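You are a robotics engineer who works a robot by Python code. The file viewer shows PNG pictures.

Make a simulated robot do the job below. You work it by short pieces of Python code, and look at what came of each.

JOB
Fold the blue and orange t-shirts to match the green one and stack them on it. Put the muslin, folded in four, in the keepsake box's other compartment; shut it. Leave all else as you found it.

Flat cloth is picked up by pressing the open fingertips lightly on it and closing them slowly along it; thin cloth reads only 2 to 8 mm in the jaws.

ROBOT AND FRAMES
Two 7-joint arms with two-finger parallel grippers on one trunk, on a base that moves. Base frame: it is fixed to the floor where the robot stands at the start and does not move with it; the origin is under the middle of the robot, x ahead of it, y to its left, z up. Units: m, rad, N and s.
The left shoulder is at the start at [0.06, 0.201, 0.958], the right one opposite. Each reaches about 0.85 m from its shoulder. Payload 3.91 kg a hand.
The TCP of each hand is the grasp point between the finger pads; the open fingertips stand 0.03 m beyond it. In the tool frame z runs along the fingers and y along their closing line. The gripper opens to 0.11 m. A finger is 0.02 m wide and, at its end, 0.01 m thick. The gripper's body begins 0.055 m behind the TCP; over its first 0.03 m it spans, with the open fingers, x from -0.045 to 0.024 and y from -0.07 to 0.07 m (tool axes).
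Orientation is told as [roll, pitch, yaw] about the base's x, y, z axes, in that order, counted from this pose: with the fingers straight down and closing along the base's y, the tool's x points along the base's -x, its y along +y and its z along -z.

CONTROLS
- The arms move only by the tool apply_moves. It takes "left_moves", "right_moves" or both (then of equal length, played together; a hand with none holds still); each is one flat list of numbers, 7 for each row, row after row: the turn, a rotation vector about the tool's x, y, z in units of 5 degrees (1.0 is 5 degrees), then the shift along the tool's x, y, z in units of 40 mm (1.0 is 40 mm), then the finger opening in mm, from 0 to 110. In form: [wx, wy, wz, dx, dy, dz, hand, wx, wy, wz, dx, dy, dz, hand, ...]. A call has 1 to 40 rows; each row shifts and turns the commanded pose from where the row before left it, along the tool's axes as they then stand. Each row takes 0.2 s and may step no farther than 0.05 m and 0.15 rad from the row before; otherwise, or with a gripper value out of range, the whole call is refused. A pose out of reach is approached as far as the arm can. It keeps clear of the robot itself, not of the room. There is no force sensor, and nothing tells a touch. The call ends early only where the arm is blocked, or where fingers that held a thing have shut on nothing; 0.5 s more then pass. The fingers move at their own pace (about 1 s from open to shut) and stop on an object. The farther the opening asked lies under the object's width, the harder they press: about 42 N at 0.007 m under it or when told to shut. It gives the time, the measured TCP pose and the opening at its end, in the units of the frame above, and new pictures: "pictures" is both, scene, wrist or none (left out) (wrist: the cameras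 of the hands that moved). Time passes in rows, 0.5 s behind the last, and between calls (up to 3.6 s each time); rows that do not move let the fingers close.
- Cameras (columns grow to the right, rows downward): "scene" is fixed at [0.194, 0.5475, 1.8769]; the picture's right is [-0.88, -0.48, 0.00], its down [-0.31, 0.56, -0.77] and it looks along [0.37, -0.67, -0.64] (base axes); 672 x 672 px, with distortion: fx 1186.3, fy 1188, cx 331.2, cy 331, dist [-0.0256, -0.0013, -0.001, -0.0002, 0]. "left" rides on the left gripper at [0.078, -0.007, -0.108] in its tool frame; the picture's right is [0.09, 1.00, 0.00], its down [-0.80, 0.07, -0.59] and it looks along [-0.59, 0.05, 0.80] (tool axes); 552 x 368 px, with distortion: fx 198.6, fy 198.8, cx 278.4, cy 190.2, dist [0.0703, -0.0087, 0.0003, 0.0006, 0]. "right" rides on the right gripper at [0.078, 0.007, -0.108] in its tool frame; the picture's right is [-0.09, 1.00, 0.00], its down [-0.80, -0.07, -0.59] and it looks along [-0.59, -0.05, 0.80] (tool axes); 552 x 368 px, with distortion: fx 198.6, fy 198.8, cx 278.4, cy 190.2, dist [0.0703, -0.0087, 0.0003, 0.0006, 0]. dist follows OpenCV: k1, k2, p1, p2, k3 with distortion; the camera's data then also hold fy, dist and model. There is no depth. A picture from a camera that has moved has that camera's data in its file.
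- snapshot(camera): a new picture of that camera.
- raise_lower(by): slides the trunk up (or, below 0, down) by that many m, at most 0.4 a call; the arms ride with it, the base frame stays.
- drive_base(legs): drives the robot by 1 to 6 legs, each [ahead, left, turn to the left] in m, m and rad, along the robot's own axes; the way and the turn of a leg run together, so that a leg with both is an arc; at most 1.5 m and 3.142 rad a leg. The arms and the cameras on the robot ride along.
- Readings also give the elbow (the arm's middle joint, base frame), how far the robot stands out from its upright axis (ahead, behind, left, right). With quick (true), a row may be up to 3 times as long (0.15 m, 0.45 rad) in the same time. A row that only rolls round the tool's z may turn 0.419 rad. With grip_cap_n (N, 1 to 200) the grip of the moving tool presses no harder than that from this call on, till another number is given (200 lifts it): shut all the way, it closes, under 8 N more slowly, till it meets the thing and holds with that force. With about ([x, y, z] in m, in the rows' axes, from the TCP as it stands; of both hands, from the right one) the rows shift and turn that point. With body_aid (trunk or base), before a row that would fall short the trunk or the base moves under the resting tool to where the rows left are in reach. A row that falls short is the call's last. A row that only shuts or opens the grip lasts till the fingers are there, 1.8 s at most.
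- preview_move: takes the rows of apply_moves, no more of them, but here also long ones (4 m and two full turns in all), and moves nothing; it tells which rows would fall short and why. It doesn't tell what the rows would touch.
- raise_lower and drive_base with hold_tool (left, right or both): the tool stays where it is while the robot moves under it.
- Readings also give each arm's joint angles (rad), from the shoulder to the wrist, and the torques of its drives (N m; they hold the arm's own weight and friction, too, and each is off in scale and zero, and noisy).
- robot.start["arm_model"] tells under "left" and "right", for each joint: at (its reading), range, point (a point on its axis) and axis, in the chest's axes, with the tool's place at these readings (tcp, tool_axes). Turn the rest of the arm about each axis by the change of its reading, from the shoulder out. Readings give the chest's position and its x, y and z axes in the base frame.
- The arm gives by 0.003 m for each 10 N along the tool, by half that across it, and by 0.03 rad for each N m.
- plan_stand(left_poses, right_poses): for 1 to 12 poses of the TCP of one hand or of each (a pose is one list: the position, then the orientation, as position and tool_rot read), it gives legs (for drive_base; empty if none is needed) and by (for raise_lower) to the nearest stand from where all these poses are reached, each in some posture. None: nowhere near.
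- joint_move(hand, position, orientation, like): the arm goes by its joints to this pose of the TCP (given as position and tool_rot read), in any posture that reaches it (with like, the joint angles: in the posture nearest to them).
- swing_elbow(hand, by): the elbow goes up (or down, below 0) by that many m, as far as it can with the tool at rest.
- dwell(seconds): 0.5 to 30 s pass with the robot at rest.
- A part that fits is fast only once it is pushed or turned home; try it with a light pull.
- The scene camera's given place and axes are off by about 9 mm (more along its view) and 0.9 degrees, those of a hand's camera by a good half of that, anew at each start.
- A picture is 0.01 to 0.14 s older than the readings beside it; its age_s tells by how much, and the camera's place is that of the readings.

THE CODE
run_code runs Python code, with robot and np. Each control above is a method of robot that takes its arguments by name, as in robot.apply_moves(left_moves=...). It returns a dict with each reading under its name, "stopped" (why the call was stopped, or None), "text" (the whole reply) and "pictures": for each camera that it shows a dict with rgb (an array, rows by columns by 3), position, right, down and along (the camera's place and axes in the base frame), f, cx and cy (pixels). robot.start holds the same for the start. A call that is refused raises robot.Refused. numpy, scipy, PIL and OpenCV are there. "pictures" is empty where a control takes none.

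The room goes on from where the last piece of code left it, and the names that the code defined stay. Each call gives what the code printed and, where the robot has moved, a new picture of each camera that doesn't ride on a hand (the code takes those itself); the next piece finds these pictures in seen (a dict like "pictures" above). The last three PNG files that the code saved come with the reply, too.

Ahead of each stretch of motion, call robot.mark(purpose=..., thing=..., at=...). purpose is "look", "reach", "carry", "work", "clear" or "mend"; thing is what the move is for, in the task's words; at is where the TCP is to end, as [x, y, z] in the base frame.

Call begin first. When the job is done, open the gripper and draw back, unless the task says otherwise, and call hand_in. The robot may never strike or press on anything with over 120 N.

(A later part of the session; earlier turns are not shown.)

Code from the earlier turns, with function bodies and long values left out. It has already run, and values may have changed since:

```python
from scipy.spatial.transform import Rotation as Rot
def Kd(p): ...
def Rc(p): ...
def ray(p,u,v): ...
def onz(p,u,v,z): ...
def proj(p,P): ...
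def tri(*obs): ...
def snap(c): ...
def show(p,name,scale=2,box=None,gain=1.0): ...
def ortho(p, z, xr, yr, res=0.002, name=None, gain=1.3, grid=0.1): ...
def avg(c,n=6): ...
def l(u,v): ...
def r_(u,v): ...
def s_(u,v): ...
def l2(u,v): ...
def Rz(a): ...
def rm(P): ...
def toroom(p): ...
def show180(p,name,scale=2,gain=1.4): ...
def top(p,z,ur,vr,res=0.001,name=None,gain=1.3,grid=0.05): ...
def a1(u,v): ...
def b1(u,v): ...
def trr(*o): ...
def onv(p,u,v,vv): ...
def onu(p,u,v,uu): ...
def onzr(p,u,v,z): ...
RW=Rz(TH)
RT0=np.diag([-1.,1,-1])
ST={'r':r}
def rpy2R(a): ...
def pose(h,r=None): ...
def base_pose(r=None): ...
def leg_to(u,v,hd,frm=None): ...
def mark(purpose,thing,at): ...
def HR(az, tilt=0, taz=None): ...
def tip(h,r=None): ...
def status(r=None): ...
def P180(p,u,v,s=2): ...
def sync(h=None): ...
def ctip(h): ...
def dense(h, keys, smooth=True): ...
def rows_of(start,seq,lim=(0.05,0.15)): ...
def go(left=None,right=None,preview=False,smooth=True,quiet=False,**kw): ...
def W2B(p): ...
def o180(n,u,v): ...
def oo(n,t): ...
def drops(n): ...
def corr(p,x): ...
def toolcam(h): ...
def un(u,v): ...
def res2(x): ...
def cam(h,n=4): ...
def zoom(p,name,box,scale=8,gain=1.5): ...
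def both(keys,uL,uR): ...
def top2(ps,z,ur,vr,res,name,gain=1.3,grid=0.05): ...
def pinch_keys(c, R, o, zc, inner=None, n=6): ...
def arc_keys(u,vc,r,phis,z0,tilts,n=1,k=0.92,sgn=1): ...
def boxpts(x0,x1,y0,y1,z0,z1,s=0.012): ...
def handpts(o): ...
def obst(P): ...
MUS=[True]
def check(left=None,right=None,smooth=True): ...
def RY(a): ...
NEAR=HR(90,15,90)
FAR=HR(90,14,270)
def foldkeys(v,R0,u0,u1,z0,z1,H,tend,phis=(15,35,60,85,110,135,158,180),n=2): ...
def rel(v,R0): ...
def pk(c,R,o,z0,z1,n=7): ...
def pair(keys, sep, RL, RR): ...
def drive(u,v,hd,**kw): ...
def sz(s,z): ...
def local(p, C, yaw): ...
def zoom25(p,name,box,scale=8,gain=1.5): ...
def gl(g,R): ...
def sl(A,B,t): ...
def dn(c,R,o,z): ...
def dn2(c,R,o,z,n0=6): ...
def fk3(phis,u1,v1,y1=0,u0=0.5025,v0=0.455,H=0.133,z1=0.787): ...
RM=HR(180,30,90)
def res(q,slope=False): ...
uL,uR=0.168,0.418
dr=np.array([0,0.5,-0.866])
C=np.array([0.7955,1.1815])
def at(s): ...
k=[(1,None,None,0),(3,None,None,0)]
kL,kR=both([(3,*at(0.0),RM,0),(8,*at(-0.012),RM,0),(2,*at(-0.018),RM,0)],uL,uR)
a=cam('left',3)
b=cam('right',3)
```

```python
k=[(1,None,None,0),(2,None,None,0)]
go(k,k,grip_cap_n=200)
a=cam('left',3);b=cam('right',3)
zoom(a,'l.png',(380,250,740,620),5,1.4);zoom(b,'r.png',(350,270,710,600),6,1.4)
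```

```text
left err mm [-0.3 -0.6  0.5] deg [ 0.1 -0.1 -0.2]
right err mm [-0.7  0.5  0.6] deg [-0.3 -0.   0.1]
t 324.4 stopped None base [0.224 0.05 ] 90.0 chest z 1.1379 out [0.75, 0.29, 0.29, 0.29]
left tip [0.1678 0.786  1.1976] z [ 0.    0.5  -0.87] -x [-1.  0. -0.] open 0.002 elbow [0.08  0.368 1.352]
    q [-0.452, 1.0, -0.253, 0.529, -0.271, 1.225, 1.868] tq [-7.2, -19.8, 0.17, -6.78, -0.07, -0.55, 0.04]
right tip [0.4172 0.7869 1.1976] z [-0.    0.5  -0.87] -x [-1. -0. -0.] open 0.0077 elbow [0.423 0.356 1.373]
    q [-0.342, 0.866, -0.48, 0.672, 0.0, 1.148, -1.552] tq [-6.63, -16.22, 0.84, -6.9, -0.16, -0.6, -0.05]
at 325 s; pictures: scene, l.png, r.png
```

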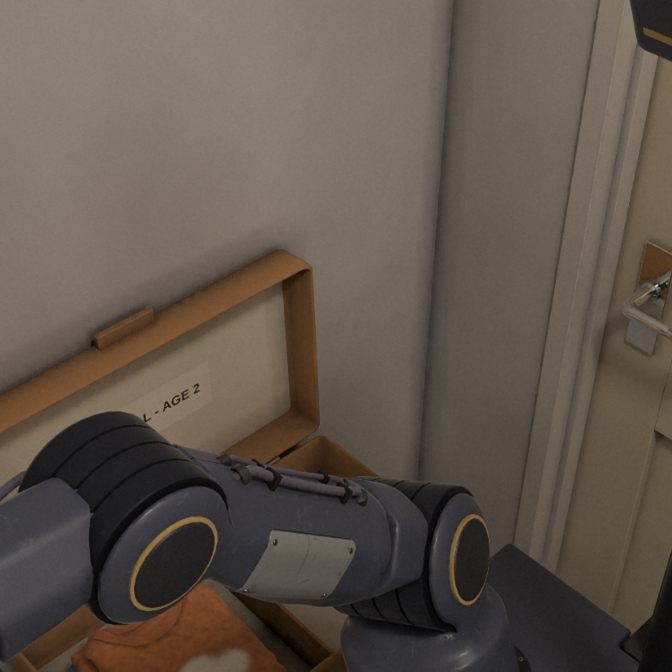

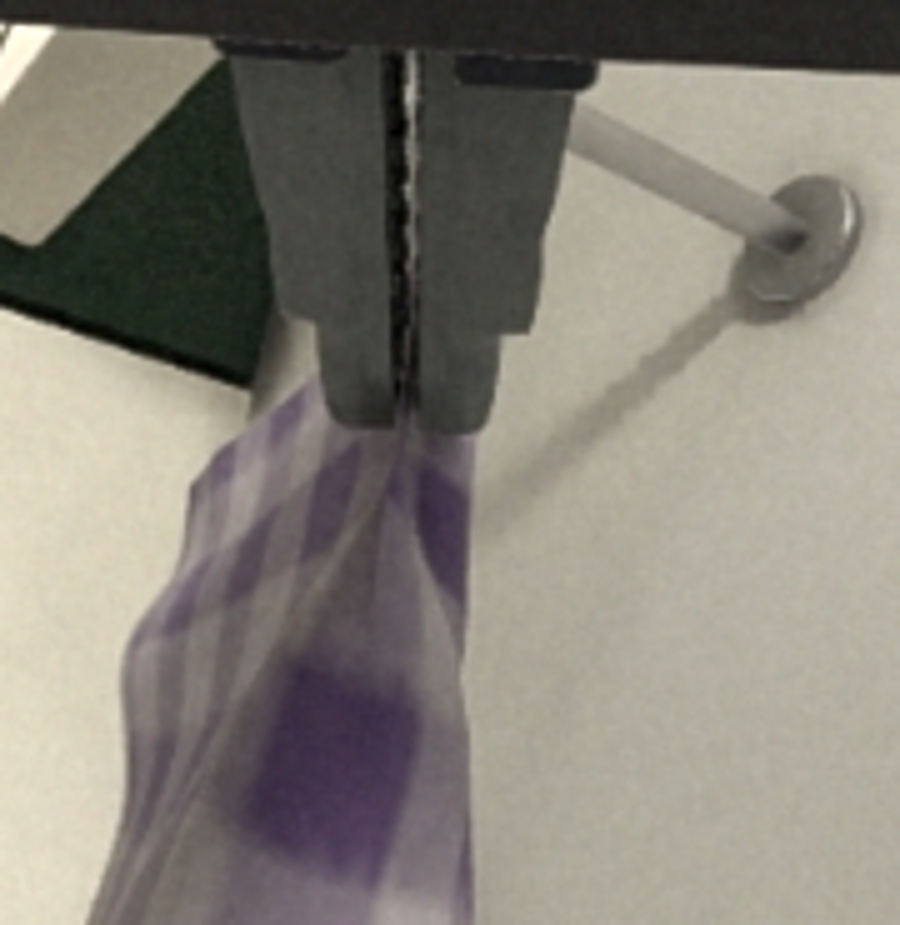

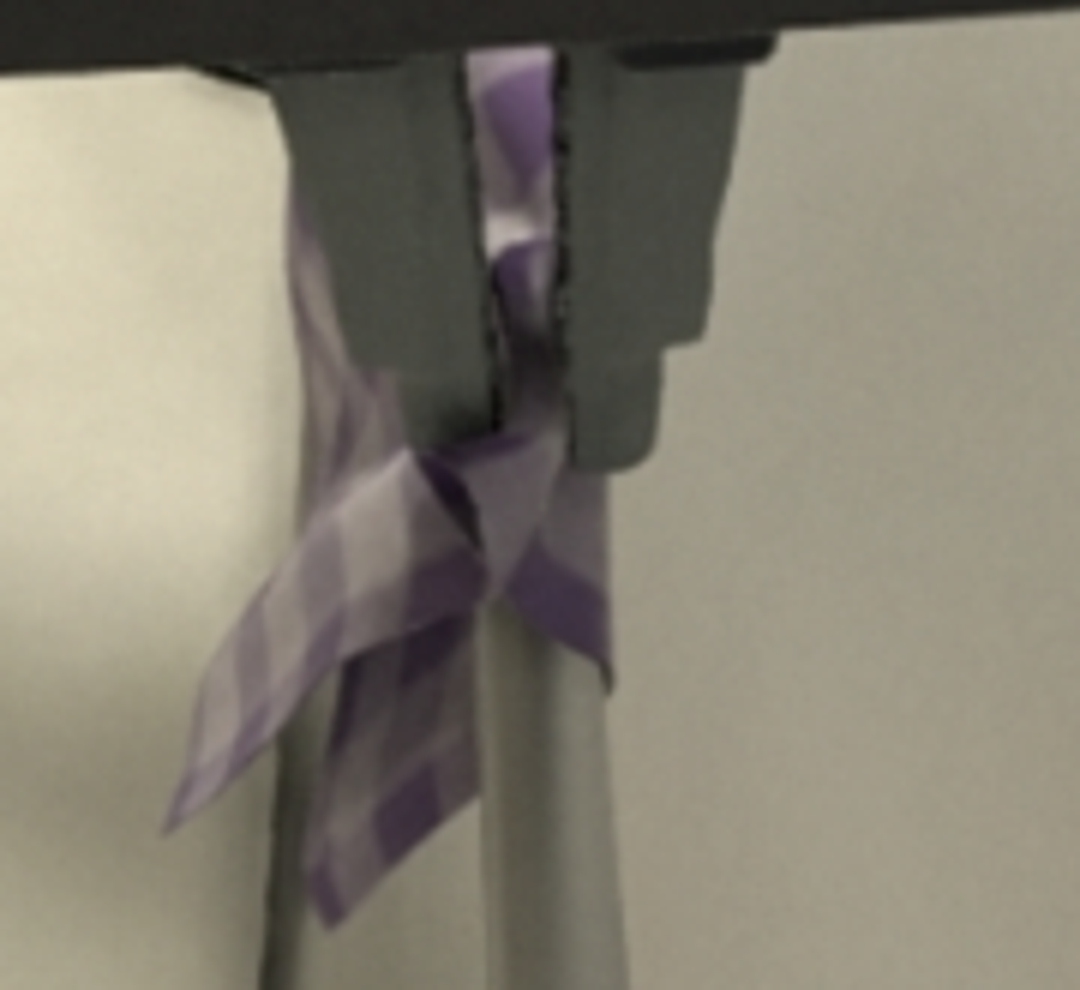

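```python
kL,kR=both([(4,0.765,1.245,RM,0),(5,0.70,1.27,RM,0),(4,0.63,1.25,RM,0)],uL,uR)
r=go(kL,kR,preview=True)
if 'every row' in r['text']:
    mark('carry','muslin',[uL,0.63,1.25])
    go(kL,kR)
    a=cam('left',3);b=cam('right',3)
    show180(a,'l.png');show180(b,'r.png')
```

```text
every row is in reach
left err mm [-0.5 -0.4 -0.5] deg [ 0.2 -0.  -0.2]
right err mm [-0.6  0.3  0.1] deg [-0.3 -0.   0.1]
t 328.2 stopped None base [0.224 0.05 ] 90.0 chest z 1.1378 out [0.59, 0.29, 0.3, 0.3]
left tip [0.1676 0.6297 1.2496] z [ 0.    0.5  -0.86] -x [-1.  0.  0.] open 0.002 elbow [0.028 0.229 1.455]
    q [-0.759, 0.496, -0.337, 1.258, -0.407, 1.094, 2.087] tq [-4.22, -11.56, 1.15, -6.91, -0.1, -0.44, -0.01]
right tip [0.4174 0.6301 1.25  ] z [-0.    0.5  -0.87] -x [-1. -0. -0.] open 0.0077 elbow [0.463 0.202 1.462]
    q [-0.724, 0.361, -0.611, 1.344, -0.227, 1.033, -1.4] tq [-3.82, -7.36, 1.73, -6.9, -0.12, -0.55, -0.09]
at 328 s; pictures: scene, l.png, r.png
```

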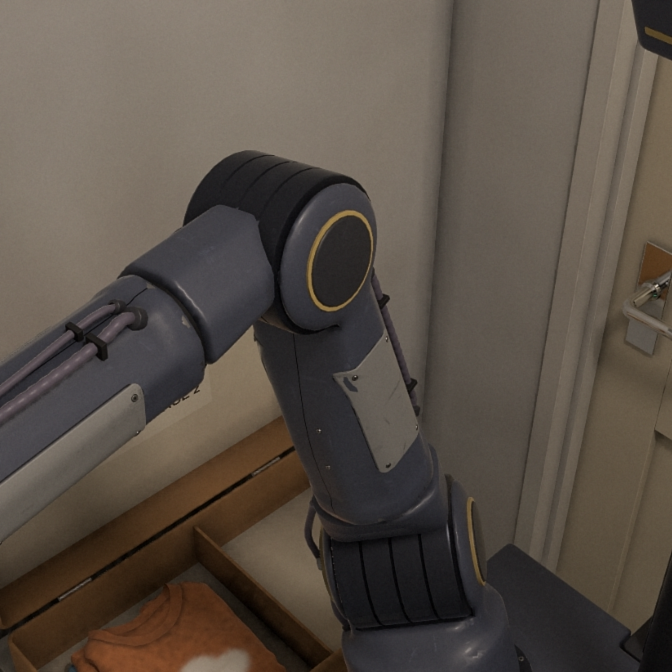

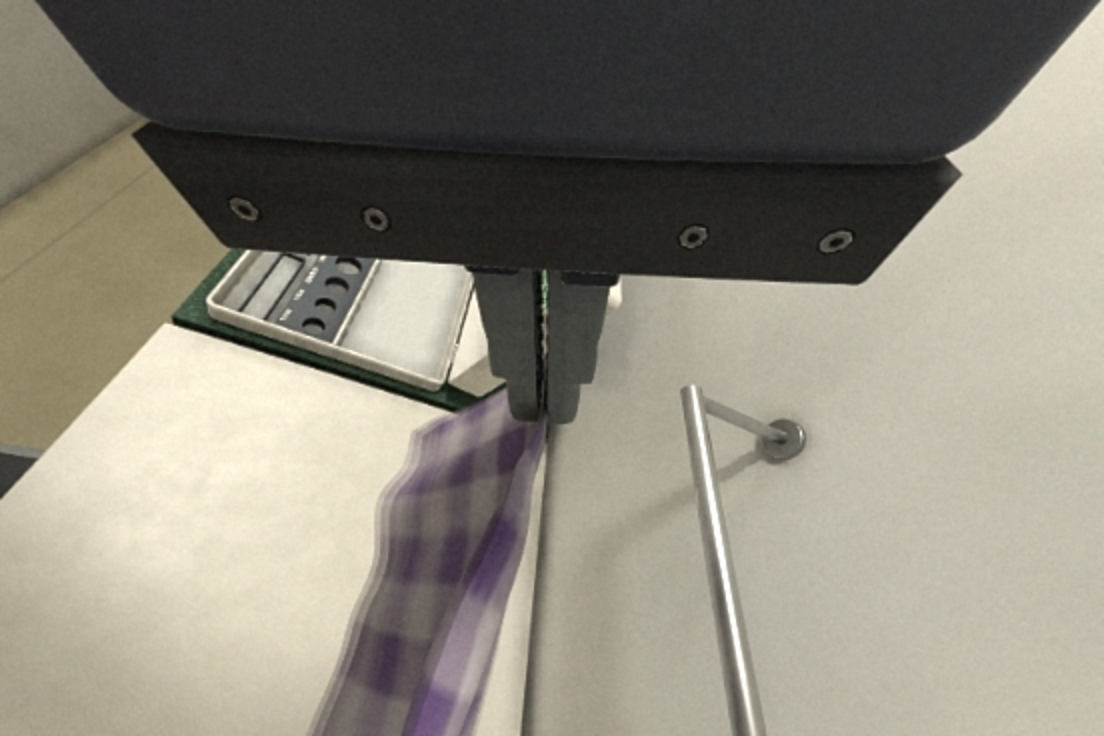

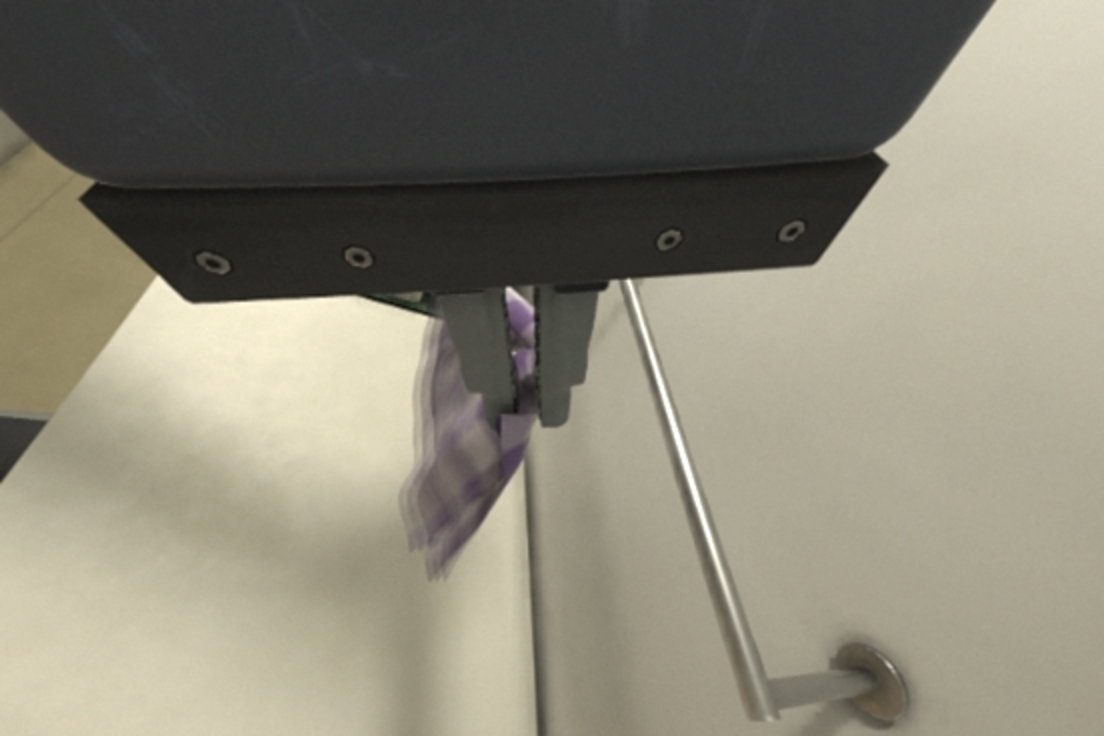

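```python
MUS[0]=False
uL,uR=0.295,0.545
R25=HR(180,25,90)
kL,kR=both([(10,0.605,0.945,R25,0)],uL,uR)
check(kL,kR)
k2=[(10,0.605,0.945,R25,0),(2,0.60,0.908,R25,0),(2,0.57,0.90,R25,0),(2,0.54,0.88,R25,0),(2,0.50,0.84,R25,0),(2,0.465,0.80,R25,0),(3,0.445,0.77,R25,0)]
check(*both(k2,uL,uR))
r=go(*both(k2,uL,uR),preview=True,smooth=False)
if 'every row' in r['text']:
    mark('carry','muslin',[uL,0.605,0.945])
    go(kL,kR)
```

```text
hands (0.09, 0) {}
hands (0.09, 0) {('right', 'boxF'): (0.036, 22), ('right', 'boxL'): (0.036, 22)}
every row is in reach
left err mm [ 0.2 -0.2  0. ] deg [0.1 0.2 0.2]
right err mm [-0.3  0.3 -1.1] deg [0.2 0.  0.1]
t 331.9 stopped None base [0.224 0.05 ] 90.0 chest z 1.1378 out [0.57, 0.29, 0.3, 0.42]
left tip [0.2951 0.6048 0.945 ] z [-0.    0.42 -0.91] -x [-1. -0.  0.] open 0.002 elbow [0.175 0.308 1.371]
    q [-0.845, 1.049, -0.389, 1.511, -0.431, 0.496, 2.531] tq [-4.87, -18.09, -0.4, -4.71, -0.06, -0.36, -0.01]
right tip [0.5447 0.6054 0.944 ] z [-0.    0.43 -0.9 ] -x [-1. -0. -0.] open 0.0077 elbow [0.521 0.307 1.4  ]
    q [-0.019, 0.607, -0.363, 1.794, -0.01, 0.251, -1.869] tq [-5.74, -13.19, 1.51, -4.28, -0.03, -0.63, 0.0]
at 332 s; pictures: scene
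```

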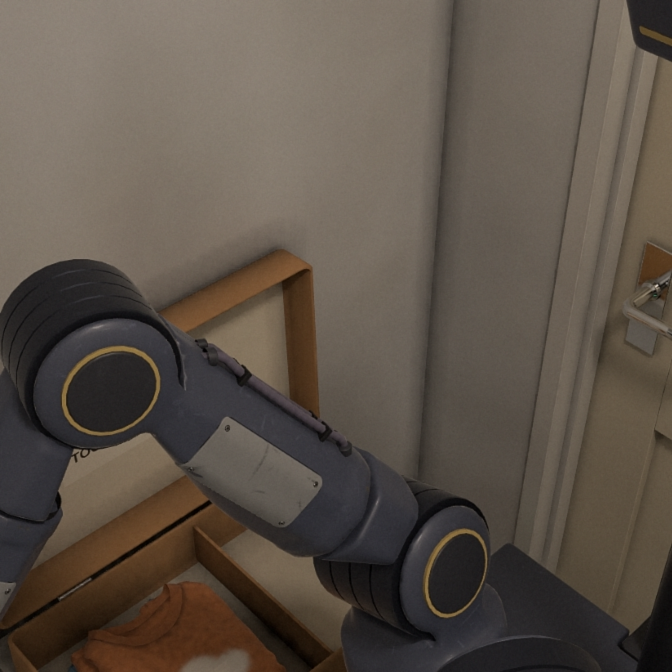

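```python
a=cam('left',2);b=cam('right',2)
show180(a,'l.png');show180(b,'r.png')
```

```text
at 332 s; pictures: l.png, r.png
```

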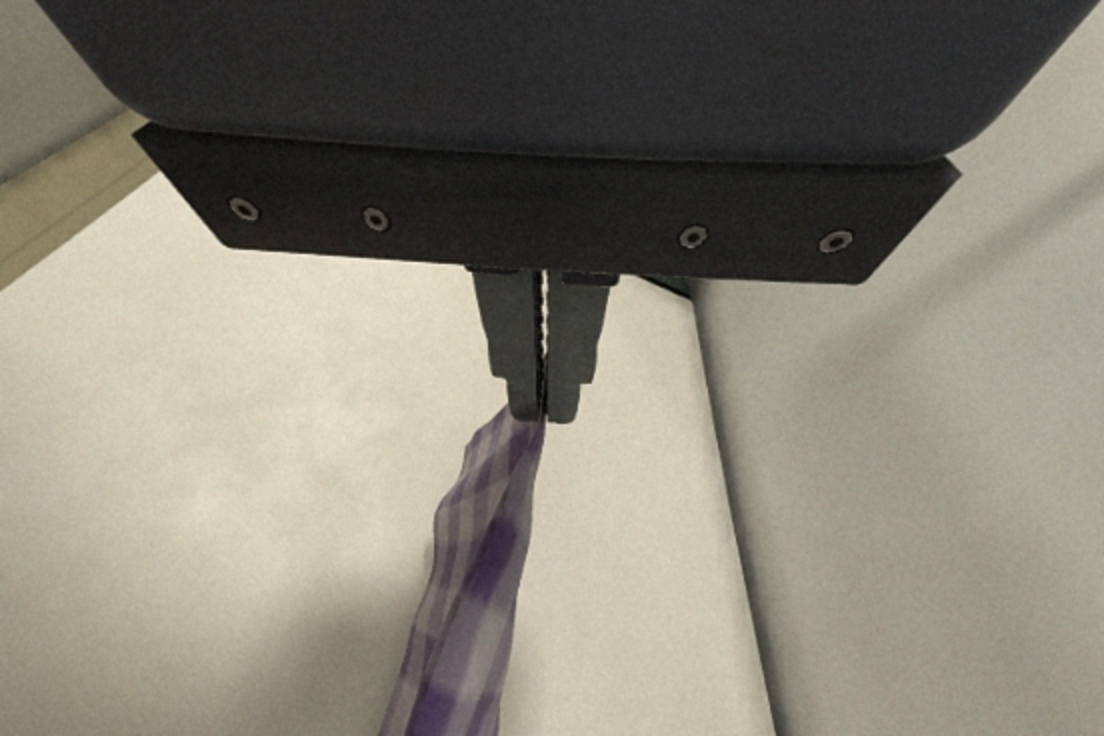

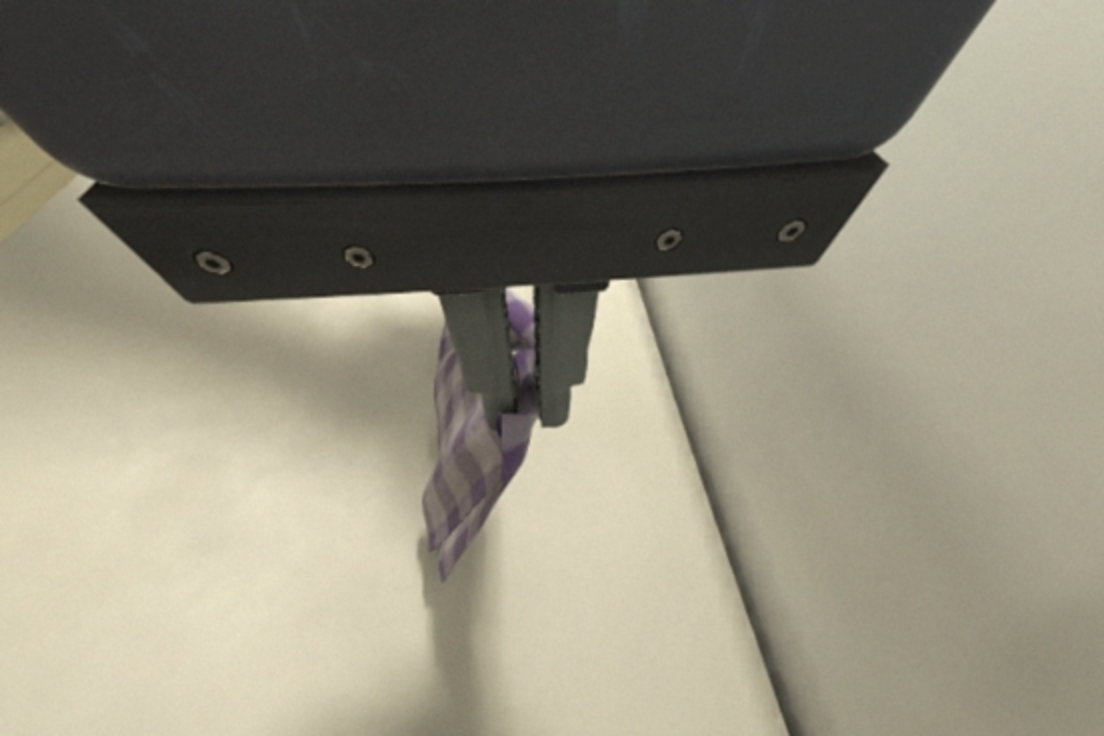

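```python
for z in (0.785,0.795,0.805):
    print(z,onzr(*P180(b,432,551),z),onzr(*P180(b,443,582),z),onzr(*P180(a,478,430),z))
zoom(b,'z.png',(380,280,600,640),6,1.3)
zoom(a,'z2.png',(360,380,600,736),6,1.5)
```

```text
0.785 [0.5618 0.6076 0.785 ] [0.579  0.6158 0.785 ] [0.2398 0.6164 0.785 ]
0.795 [0.564  0.6054 0.795 ] [0.5805 0.6134 0.795 ] [0.2445 0.6142 0.795 ]
0.805 [0.5661 0.6033 0.805 ] [0.5821 0.6109 0.805 ] [0.2493 0.612  0.805 ]
at 332 s; pictures: z.png, z2.png
```

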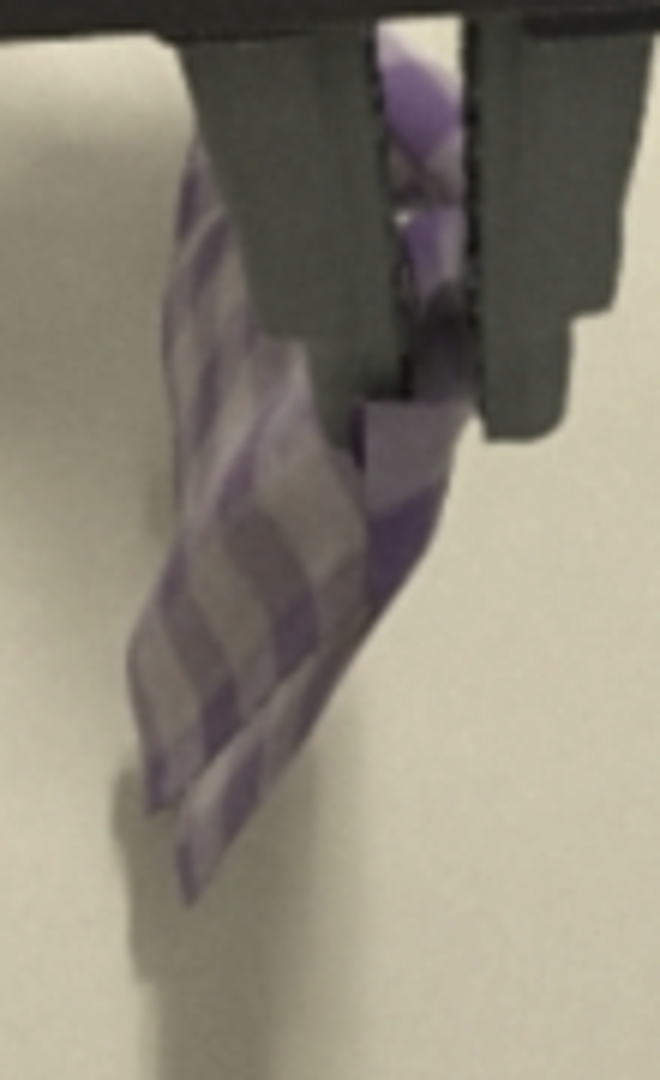

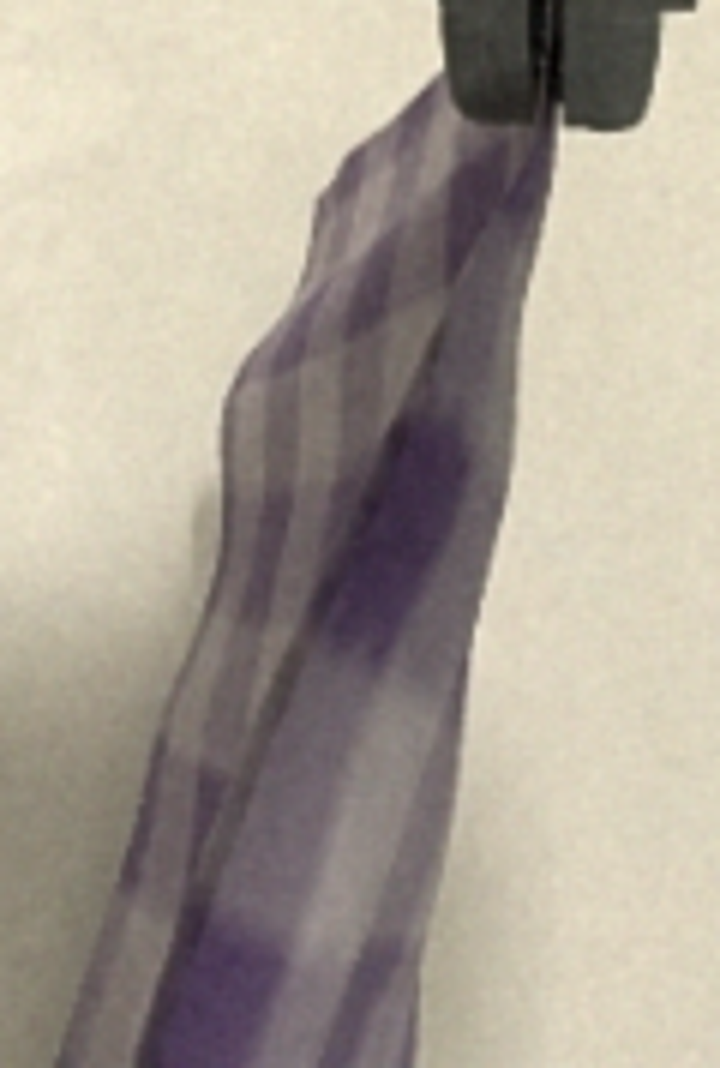

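```python
R20=HR(180,20,90);R15=HR(180,15,90)
k2=[(2,0.605,0.915,R25,0),(2,0.578,0.900,R25,0),(2,0.54,0.878,R20,0),(3,0.50,0.842,R20,0),(3,0.467,0.803,R15,0),(2,0.449,0.779,R15,0),(2,0.440,0.769,R15,0)]
kL,kR=both(k2,uL,uR)
check(kL,kR)
r=go(kL,kR,preview=True)
if 'every row' in r['text']:
    mark('work','muslin',[uL,0.44,0.769])
    go(kL,kR)
    a=cam('left',2);b=cam('right',2)
    show180(a,'l.png');show180(b,'r.png')
```

```text
hands (0.09, 0) {}
every row is in reach
left err mm [ 0.3 -0.4  0.7] deg [ 0.2  0.1 -0. ]
right err mm [-0.3 -0.3 -0.6] deg [ 0.1 -0.2  0.1]
t 336.0 stopped None base [0.224 0.05 ] 90.0 chest z 1.1377 out [0.42, 0.29, 0.3, 0.42]
left tip [0.2953 0.4396 0.7697] z [-0.    0.26 -0.97] -x [-1.  0.  0.] open 0.0021 elbow [0.272 0.283 1.294]
    q [-1.033, 1.384, -0.412, 1.813, -0.227, 0.08, 2.677] tq [-3.88, -14.91, -1.12, -0.83, 0.19, 0.07, 0.08]
right tip [0.5448 0.4397 0.7684] z [ 0.    0.26 -0.97] -x [-1. -0. -0.] open 0.0075 elbow [0.577 0.366 1.306]
    q [0.309, 0.904, -0.258, 2.115, -0.019, -0.258, -2.03] tq [-5.17, -12.62, 0.94, -0.34, -0.09, -0.25, 0.01]
at 336 s; pictures: scene, l.png, r.png
```

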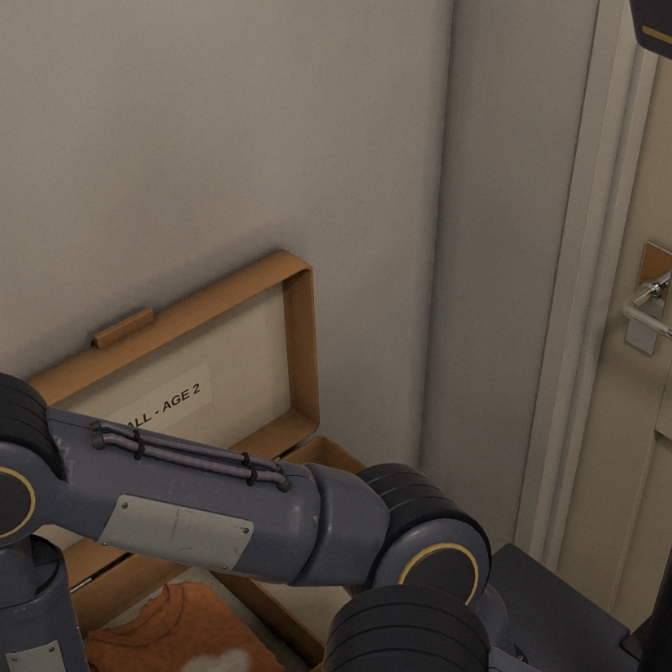

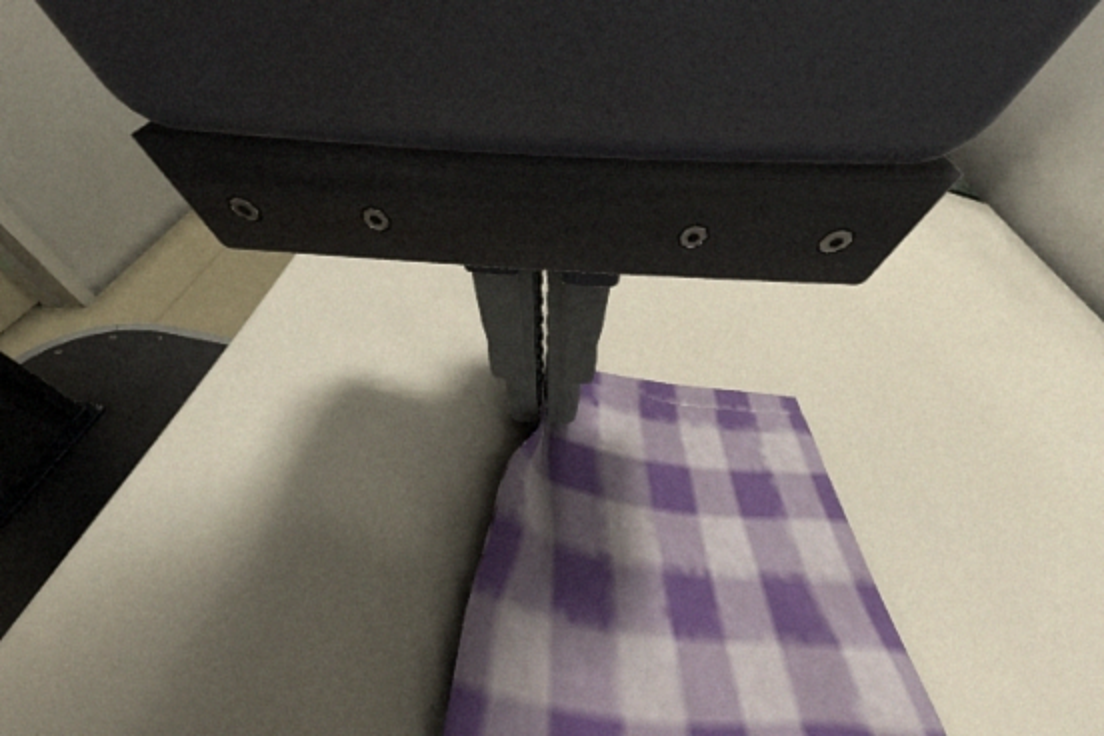

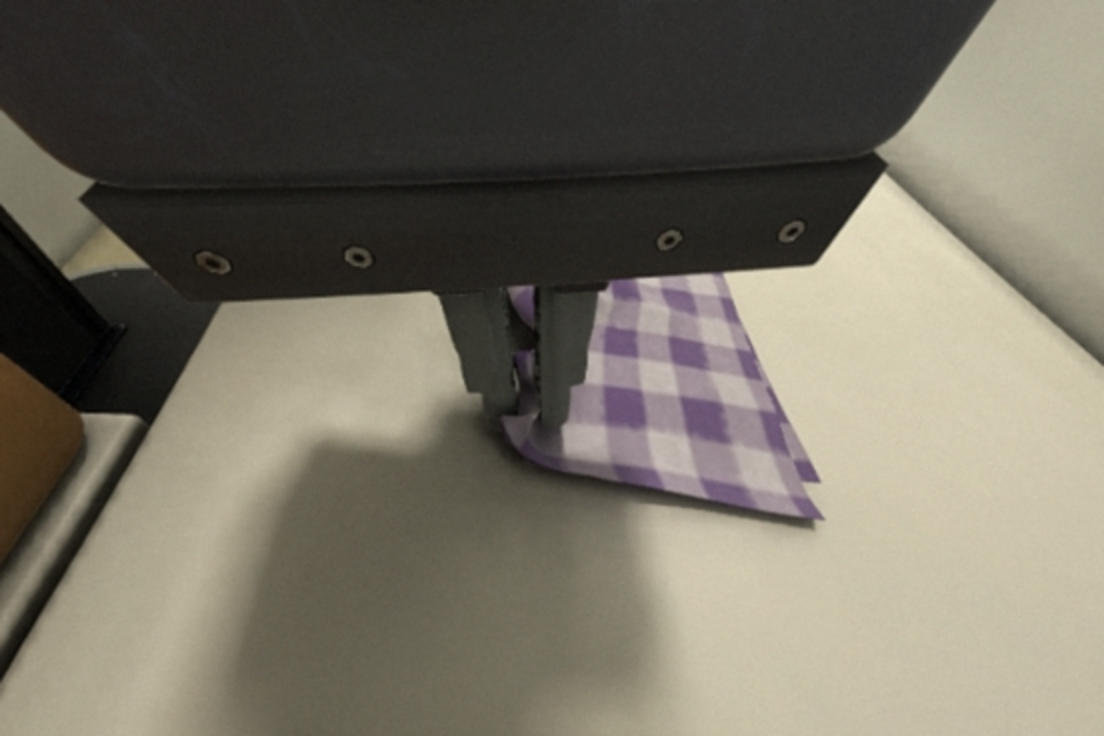

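```python
print([k for k in ST['r'].keys()])
top2([a,b],0.762,(0.24,0.62),(0.38,0.64),0.0007,'t.png')
```

```text
['stopped', 'text', 'time_s', 'left_position', 'left_tool_rot', 'left_opening', 'left_joint angles', 'left_joint torques', 'left_elbow', 'right_position', 'right_tool_rot', 'right_opening', 'right_joint angles', 'right_joint torques', 'right_elbow', "left joints allow a turn about the tool's z of", "right joints allow a turn about the tool's z of", 'trunk travel left (down, up)', 'robot x, y, heading', 'stands out', 'chest position', 'chest axes', 'pictures']
at 336 s; pictures: t.png
```

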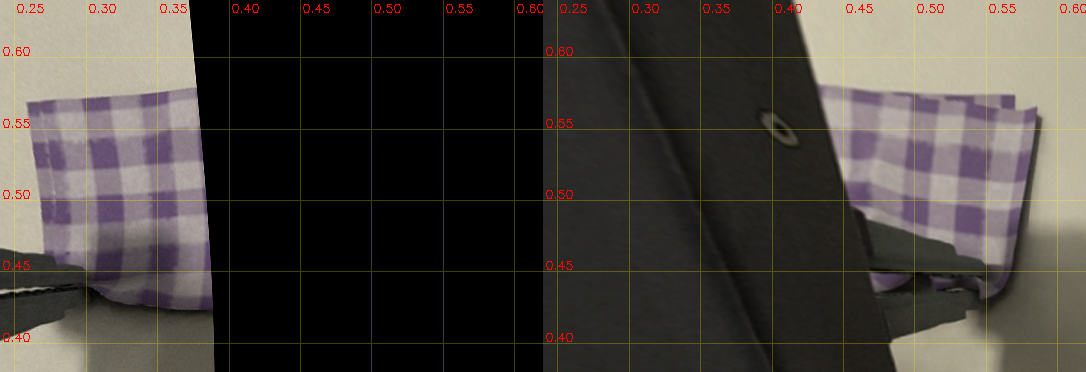

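```python
def P6(t,R):
    p=RW@(np.array(t)-0.03*R[:,2]); Rb=RW@R
    e=Rot.from_matrix(Rb@RT0.T).as_euler('xyz')
    assert np.allclose(rpy2R(e),Rb,atol=1e-6)
    return [float(x) for x in list(p)+list(e)]
VB=-0.026
ks=[(1,(0.42,0.50,0.762),0,0,0),(1,(0.42,0.50,1.0),0,10,0),(1,(0.55,0.25,1.03),0,15,0),(1,(0.70,VB,1.02),0,20,0),(1,(0.75,VB,0.92),0,25,0),(1,(0.605,VB,0.78),0,5,0)]
kL,kR=pair(ks,0.113,FAR,NEAR)
r=robot.plan_stand(left_poses=[P6(k[1],k[2]) for k in kL],right_poses=[P6(k[1],k[2]) for k in kR])
print(r['text'] if isinstance(r,dict) and 'text' in r else r)
print(ST['r']['trunk travel left (down, up)'])
```

```text
legs: [[0.0, -0.075, 0.0], [0.0, 0.0, -1.571]]
by: -0.2
[-0.582, 0.008]
at 336 s; pictures: scene
```

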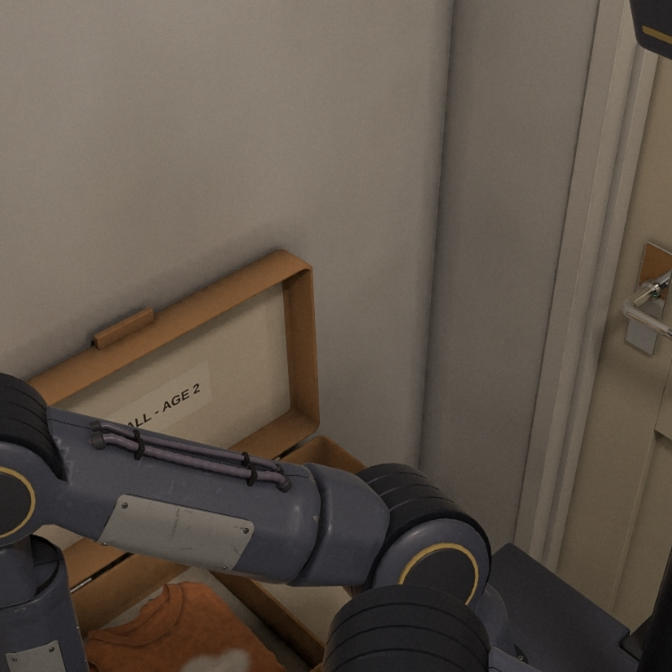

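```python
R10=HR(180,10,90)
kL,kR=both([(3,0.440,0.770,R15,22),(2,0.432,0.785,R15,22),(2,0.432,0.83,R10,26)],uL,uR)
kL+=[(11,[0.385,0.545,1.0],FAR,40)]
kR+=[(11,[0.425,0.42,1.0],NEAR,40)]
check(kL,kR)
r=go(kL,kR,preview=True)
if 'every row' in r['text']:
    mark('clear','muslin',[uL,0.432,0.83])
    go(kL[:3],kR[:3],quiet=True)
    a=cam('left',2);b=cam('right',2)
    show180(a,'l.png');show180(b,'r.png')
```

```text
hands (0.021, 15) {}
every row is in reach
at 339 s; pictures: scene, l.png, r.png
```

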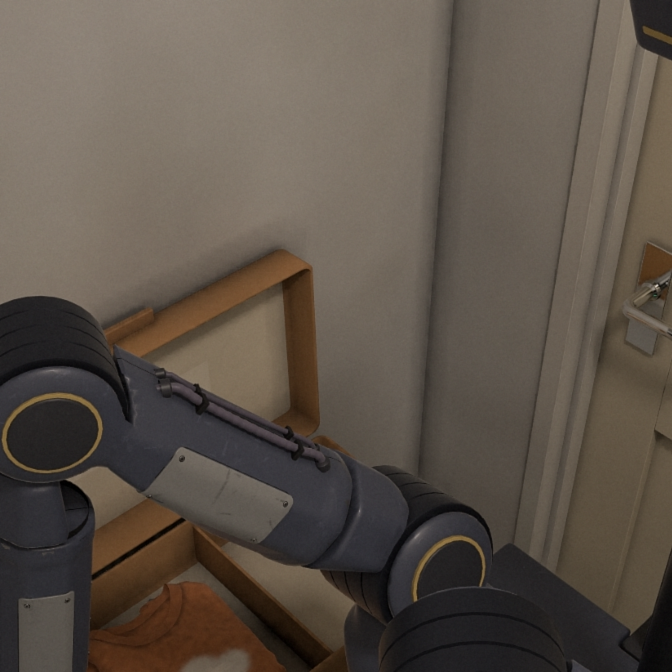

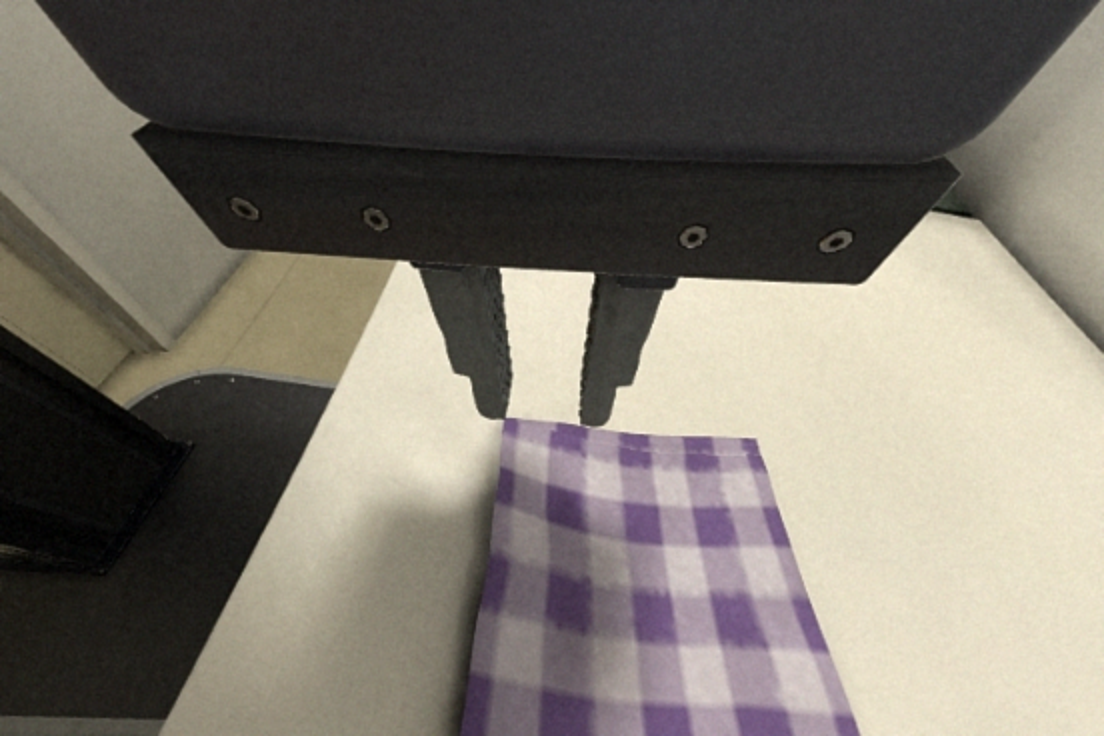

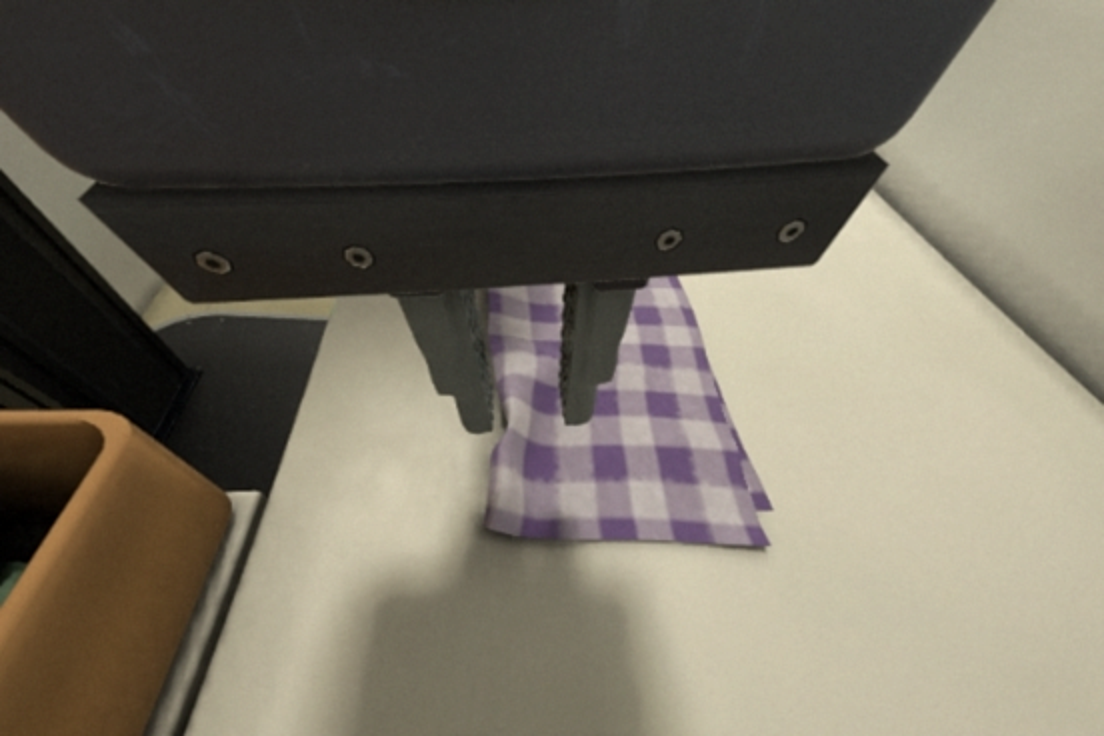

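```python
kL=[(11,[0.375,0.56,1.0],FAR,40)]
kR=[(11,[0.43,0.42,1.0],NEAR,40)]
check(kL,kR)
r=go(kL,kR,preview=True)
if 'every row' in r['text']:
    mark('reach','muslin',[0.375,0.56,1.0])
    go(kL,kR)
    a=cam('left',3);b=cam('right',3)
    show180(a,'l.png');show180(b,'r.png')
    top2([a,b],0.762,(0.22,0.62),(0.38,0.64),0.0006,'t.png')
```

```text
hands (0.035, 6) {}
every row is in reach
left err mm [ 0.4 -0.3 -0. ] deg [-0.1  0.  -0.3]
right err mm [-0.6  0.3 -0.4] deg [ 0.1  0.1 -0.3]
t 341.5 stopped None base [0.224 0.05 ] 90.0 chest z 1.1378 out [0.62, 0.29, 0.3, 0.29]
left tip [0.3754 0.5596 1.    ] z [-0.   -0.24 -0.97] -x [ 0.01  0.97 -0.24] open 0.04 elbow [0.155 0.397 1.268]
    q [-0.529, 1.337, 0.318, 0.634, -0.421, 1.618, 0.78] tq [-7.12, -22.35, 2.05, -4.81, 0.27, 0.17, 0.08]
right tip [0.4294 0.4204 0.9996] z [-0.    0.26 -0.97] -x [0.01 0.97 0.26] open 0.0385 elbow [0.346 0.168 1.461]
    q [-1.292, 0.62, -1.44, 2.325, 0.634, 0.49, -0.595] tq [-3.08, -4.35, -1.01, -3.54, 0.01, -0.35, -0.02]
at 342 s; pictures: scene, l.png, r.png, t.png
```

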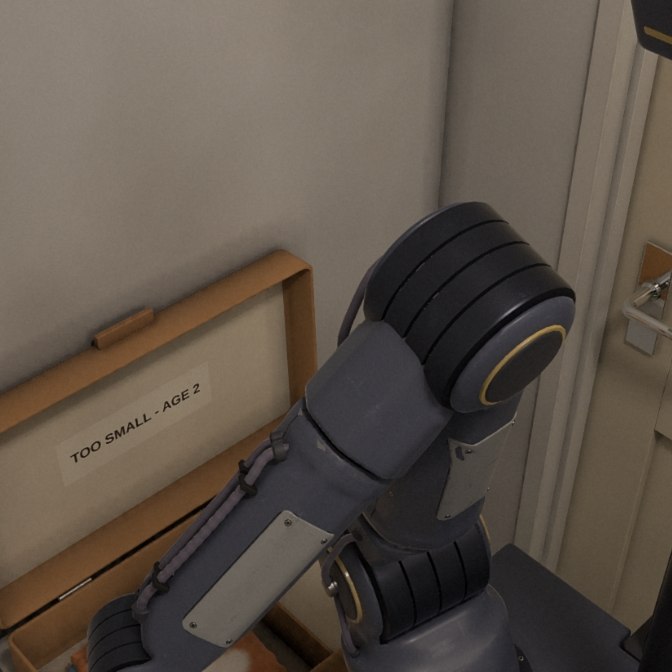

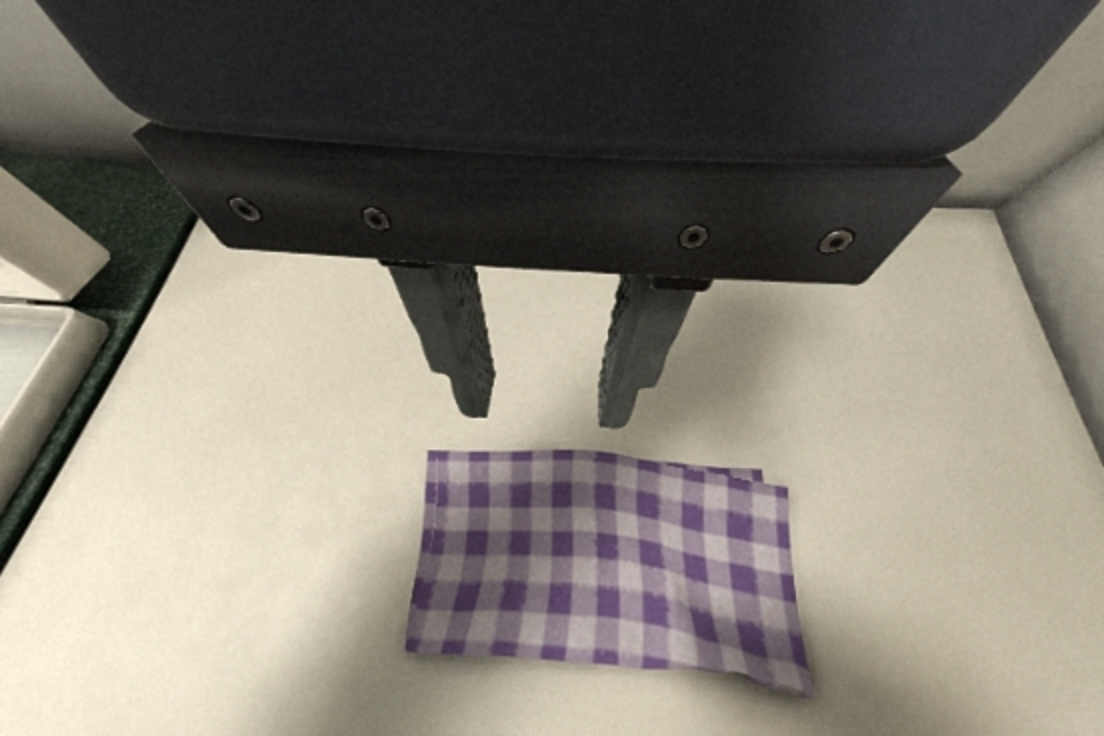

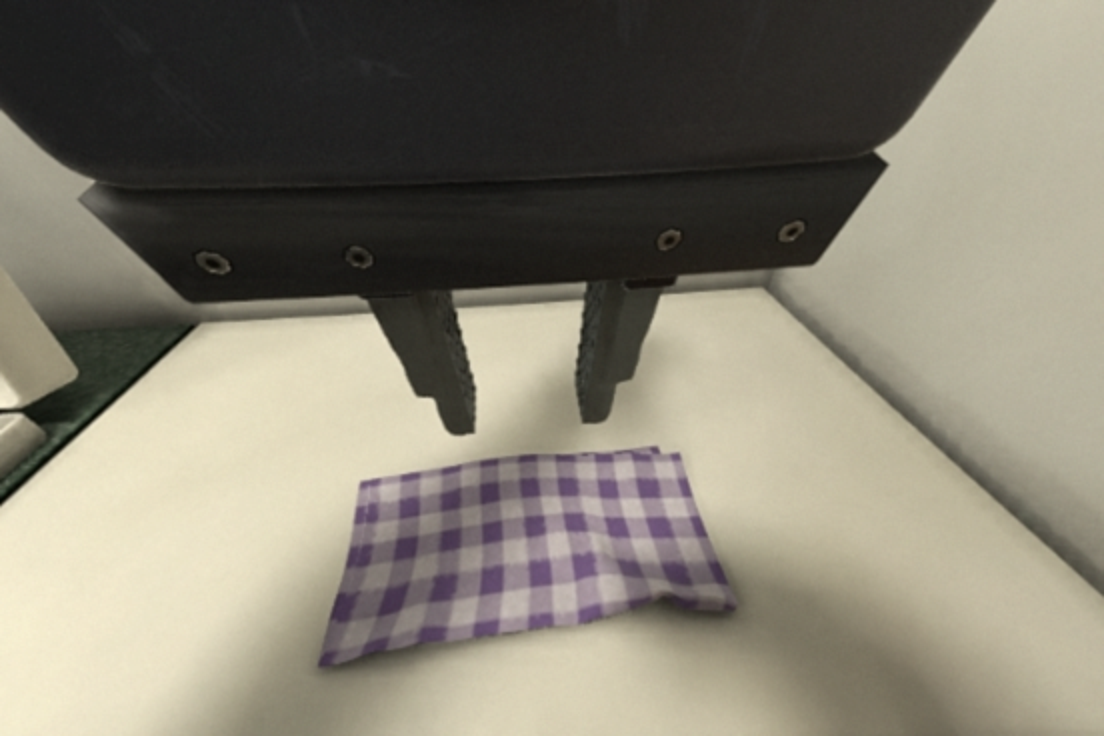

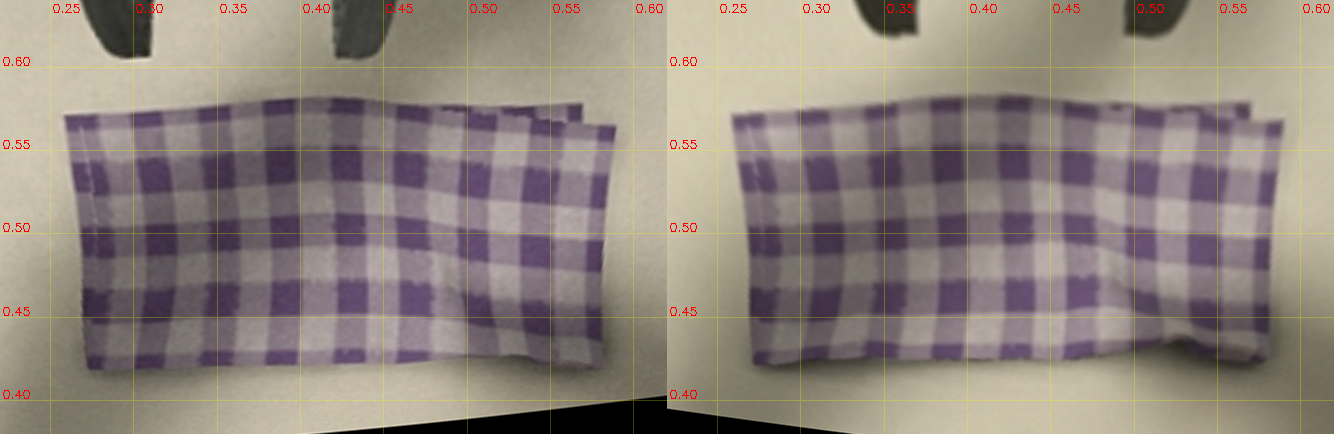

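```python
mark('reach','muslin',[0.375,0.56,1.0])
drive(0.20,0.025,30,hold_tool='both')
print(ST['r']['text'][:300])
```

```text
t 350.4 stopped None base [0.205 0.028] 30.2 chest z 1.1372 out [0.49, 0.29, 0.48, 0.29]
left tip [0.3756 0.5593 0.9991] z [-0.   -0.24 -0.97] -x [ 0.    0.97 -0.24] open 0.04 elbow [0.185 0.439 1.403]
    q [0.459, 0.436, 0.033, 1.616, -0.206, 1.15, 0.73] tq [-4.49, -14.98, 2.12, -4.69, 0.23, 0.24, 0.08]
right tip [0.4303 0.4198 0.9994] z [-0.    0.26 -0.97] -x [0.01 0.97 0.26] open 0.0385 elbow [0.299 0.114 1.377]
    q [-1.351, 1.124, -0.744, 1.45, 0.67, 0.845, -0.588] tq [-3.19, -15.17, -2.24, -5.0, 0.02, -0.24, -0.08]
time_s: 350.4
left_position: [0.5286, 0.4274, 1.0282]
left_tool_rot: [0.0, 0.246, 1.264]
left_opening: 0.04
left_joint angles: [0.459, 0.436, 0.033, 1.616, -0.206, 1.15, 0.73]
left_joint torques: [-4.49, -14.98, 2.12, -4.69, 0.23, 0.24, 0.08]
left_elbow: [0.308, 0.363, 1.403]
right_position: [0.5344
at 350 s; pictures: scene
```

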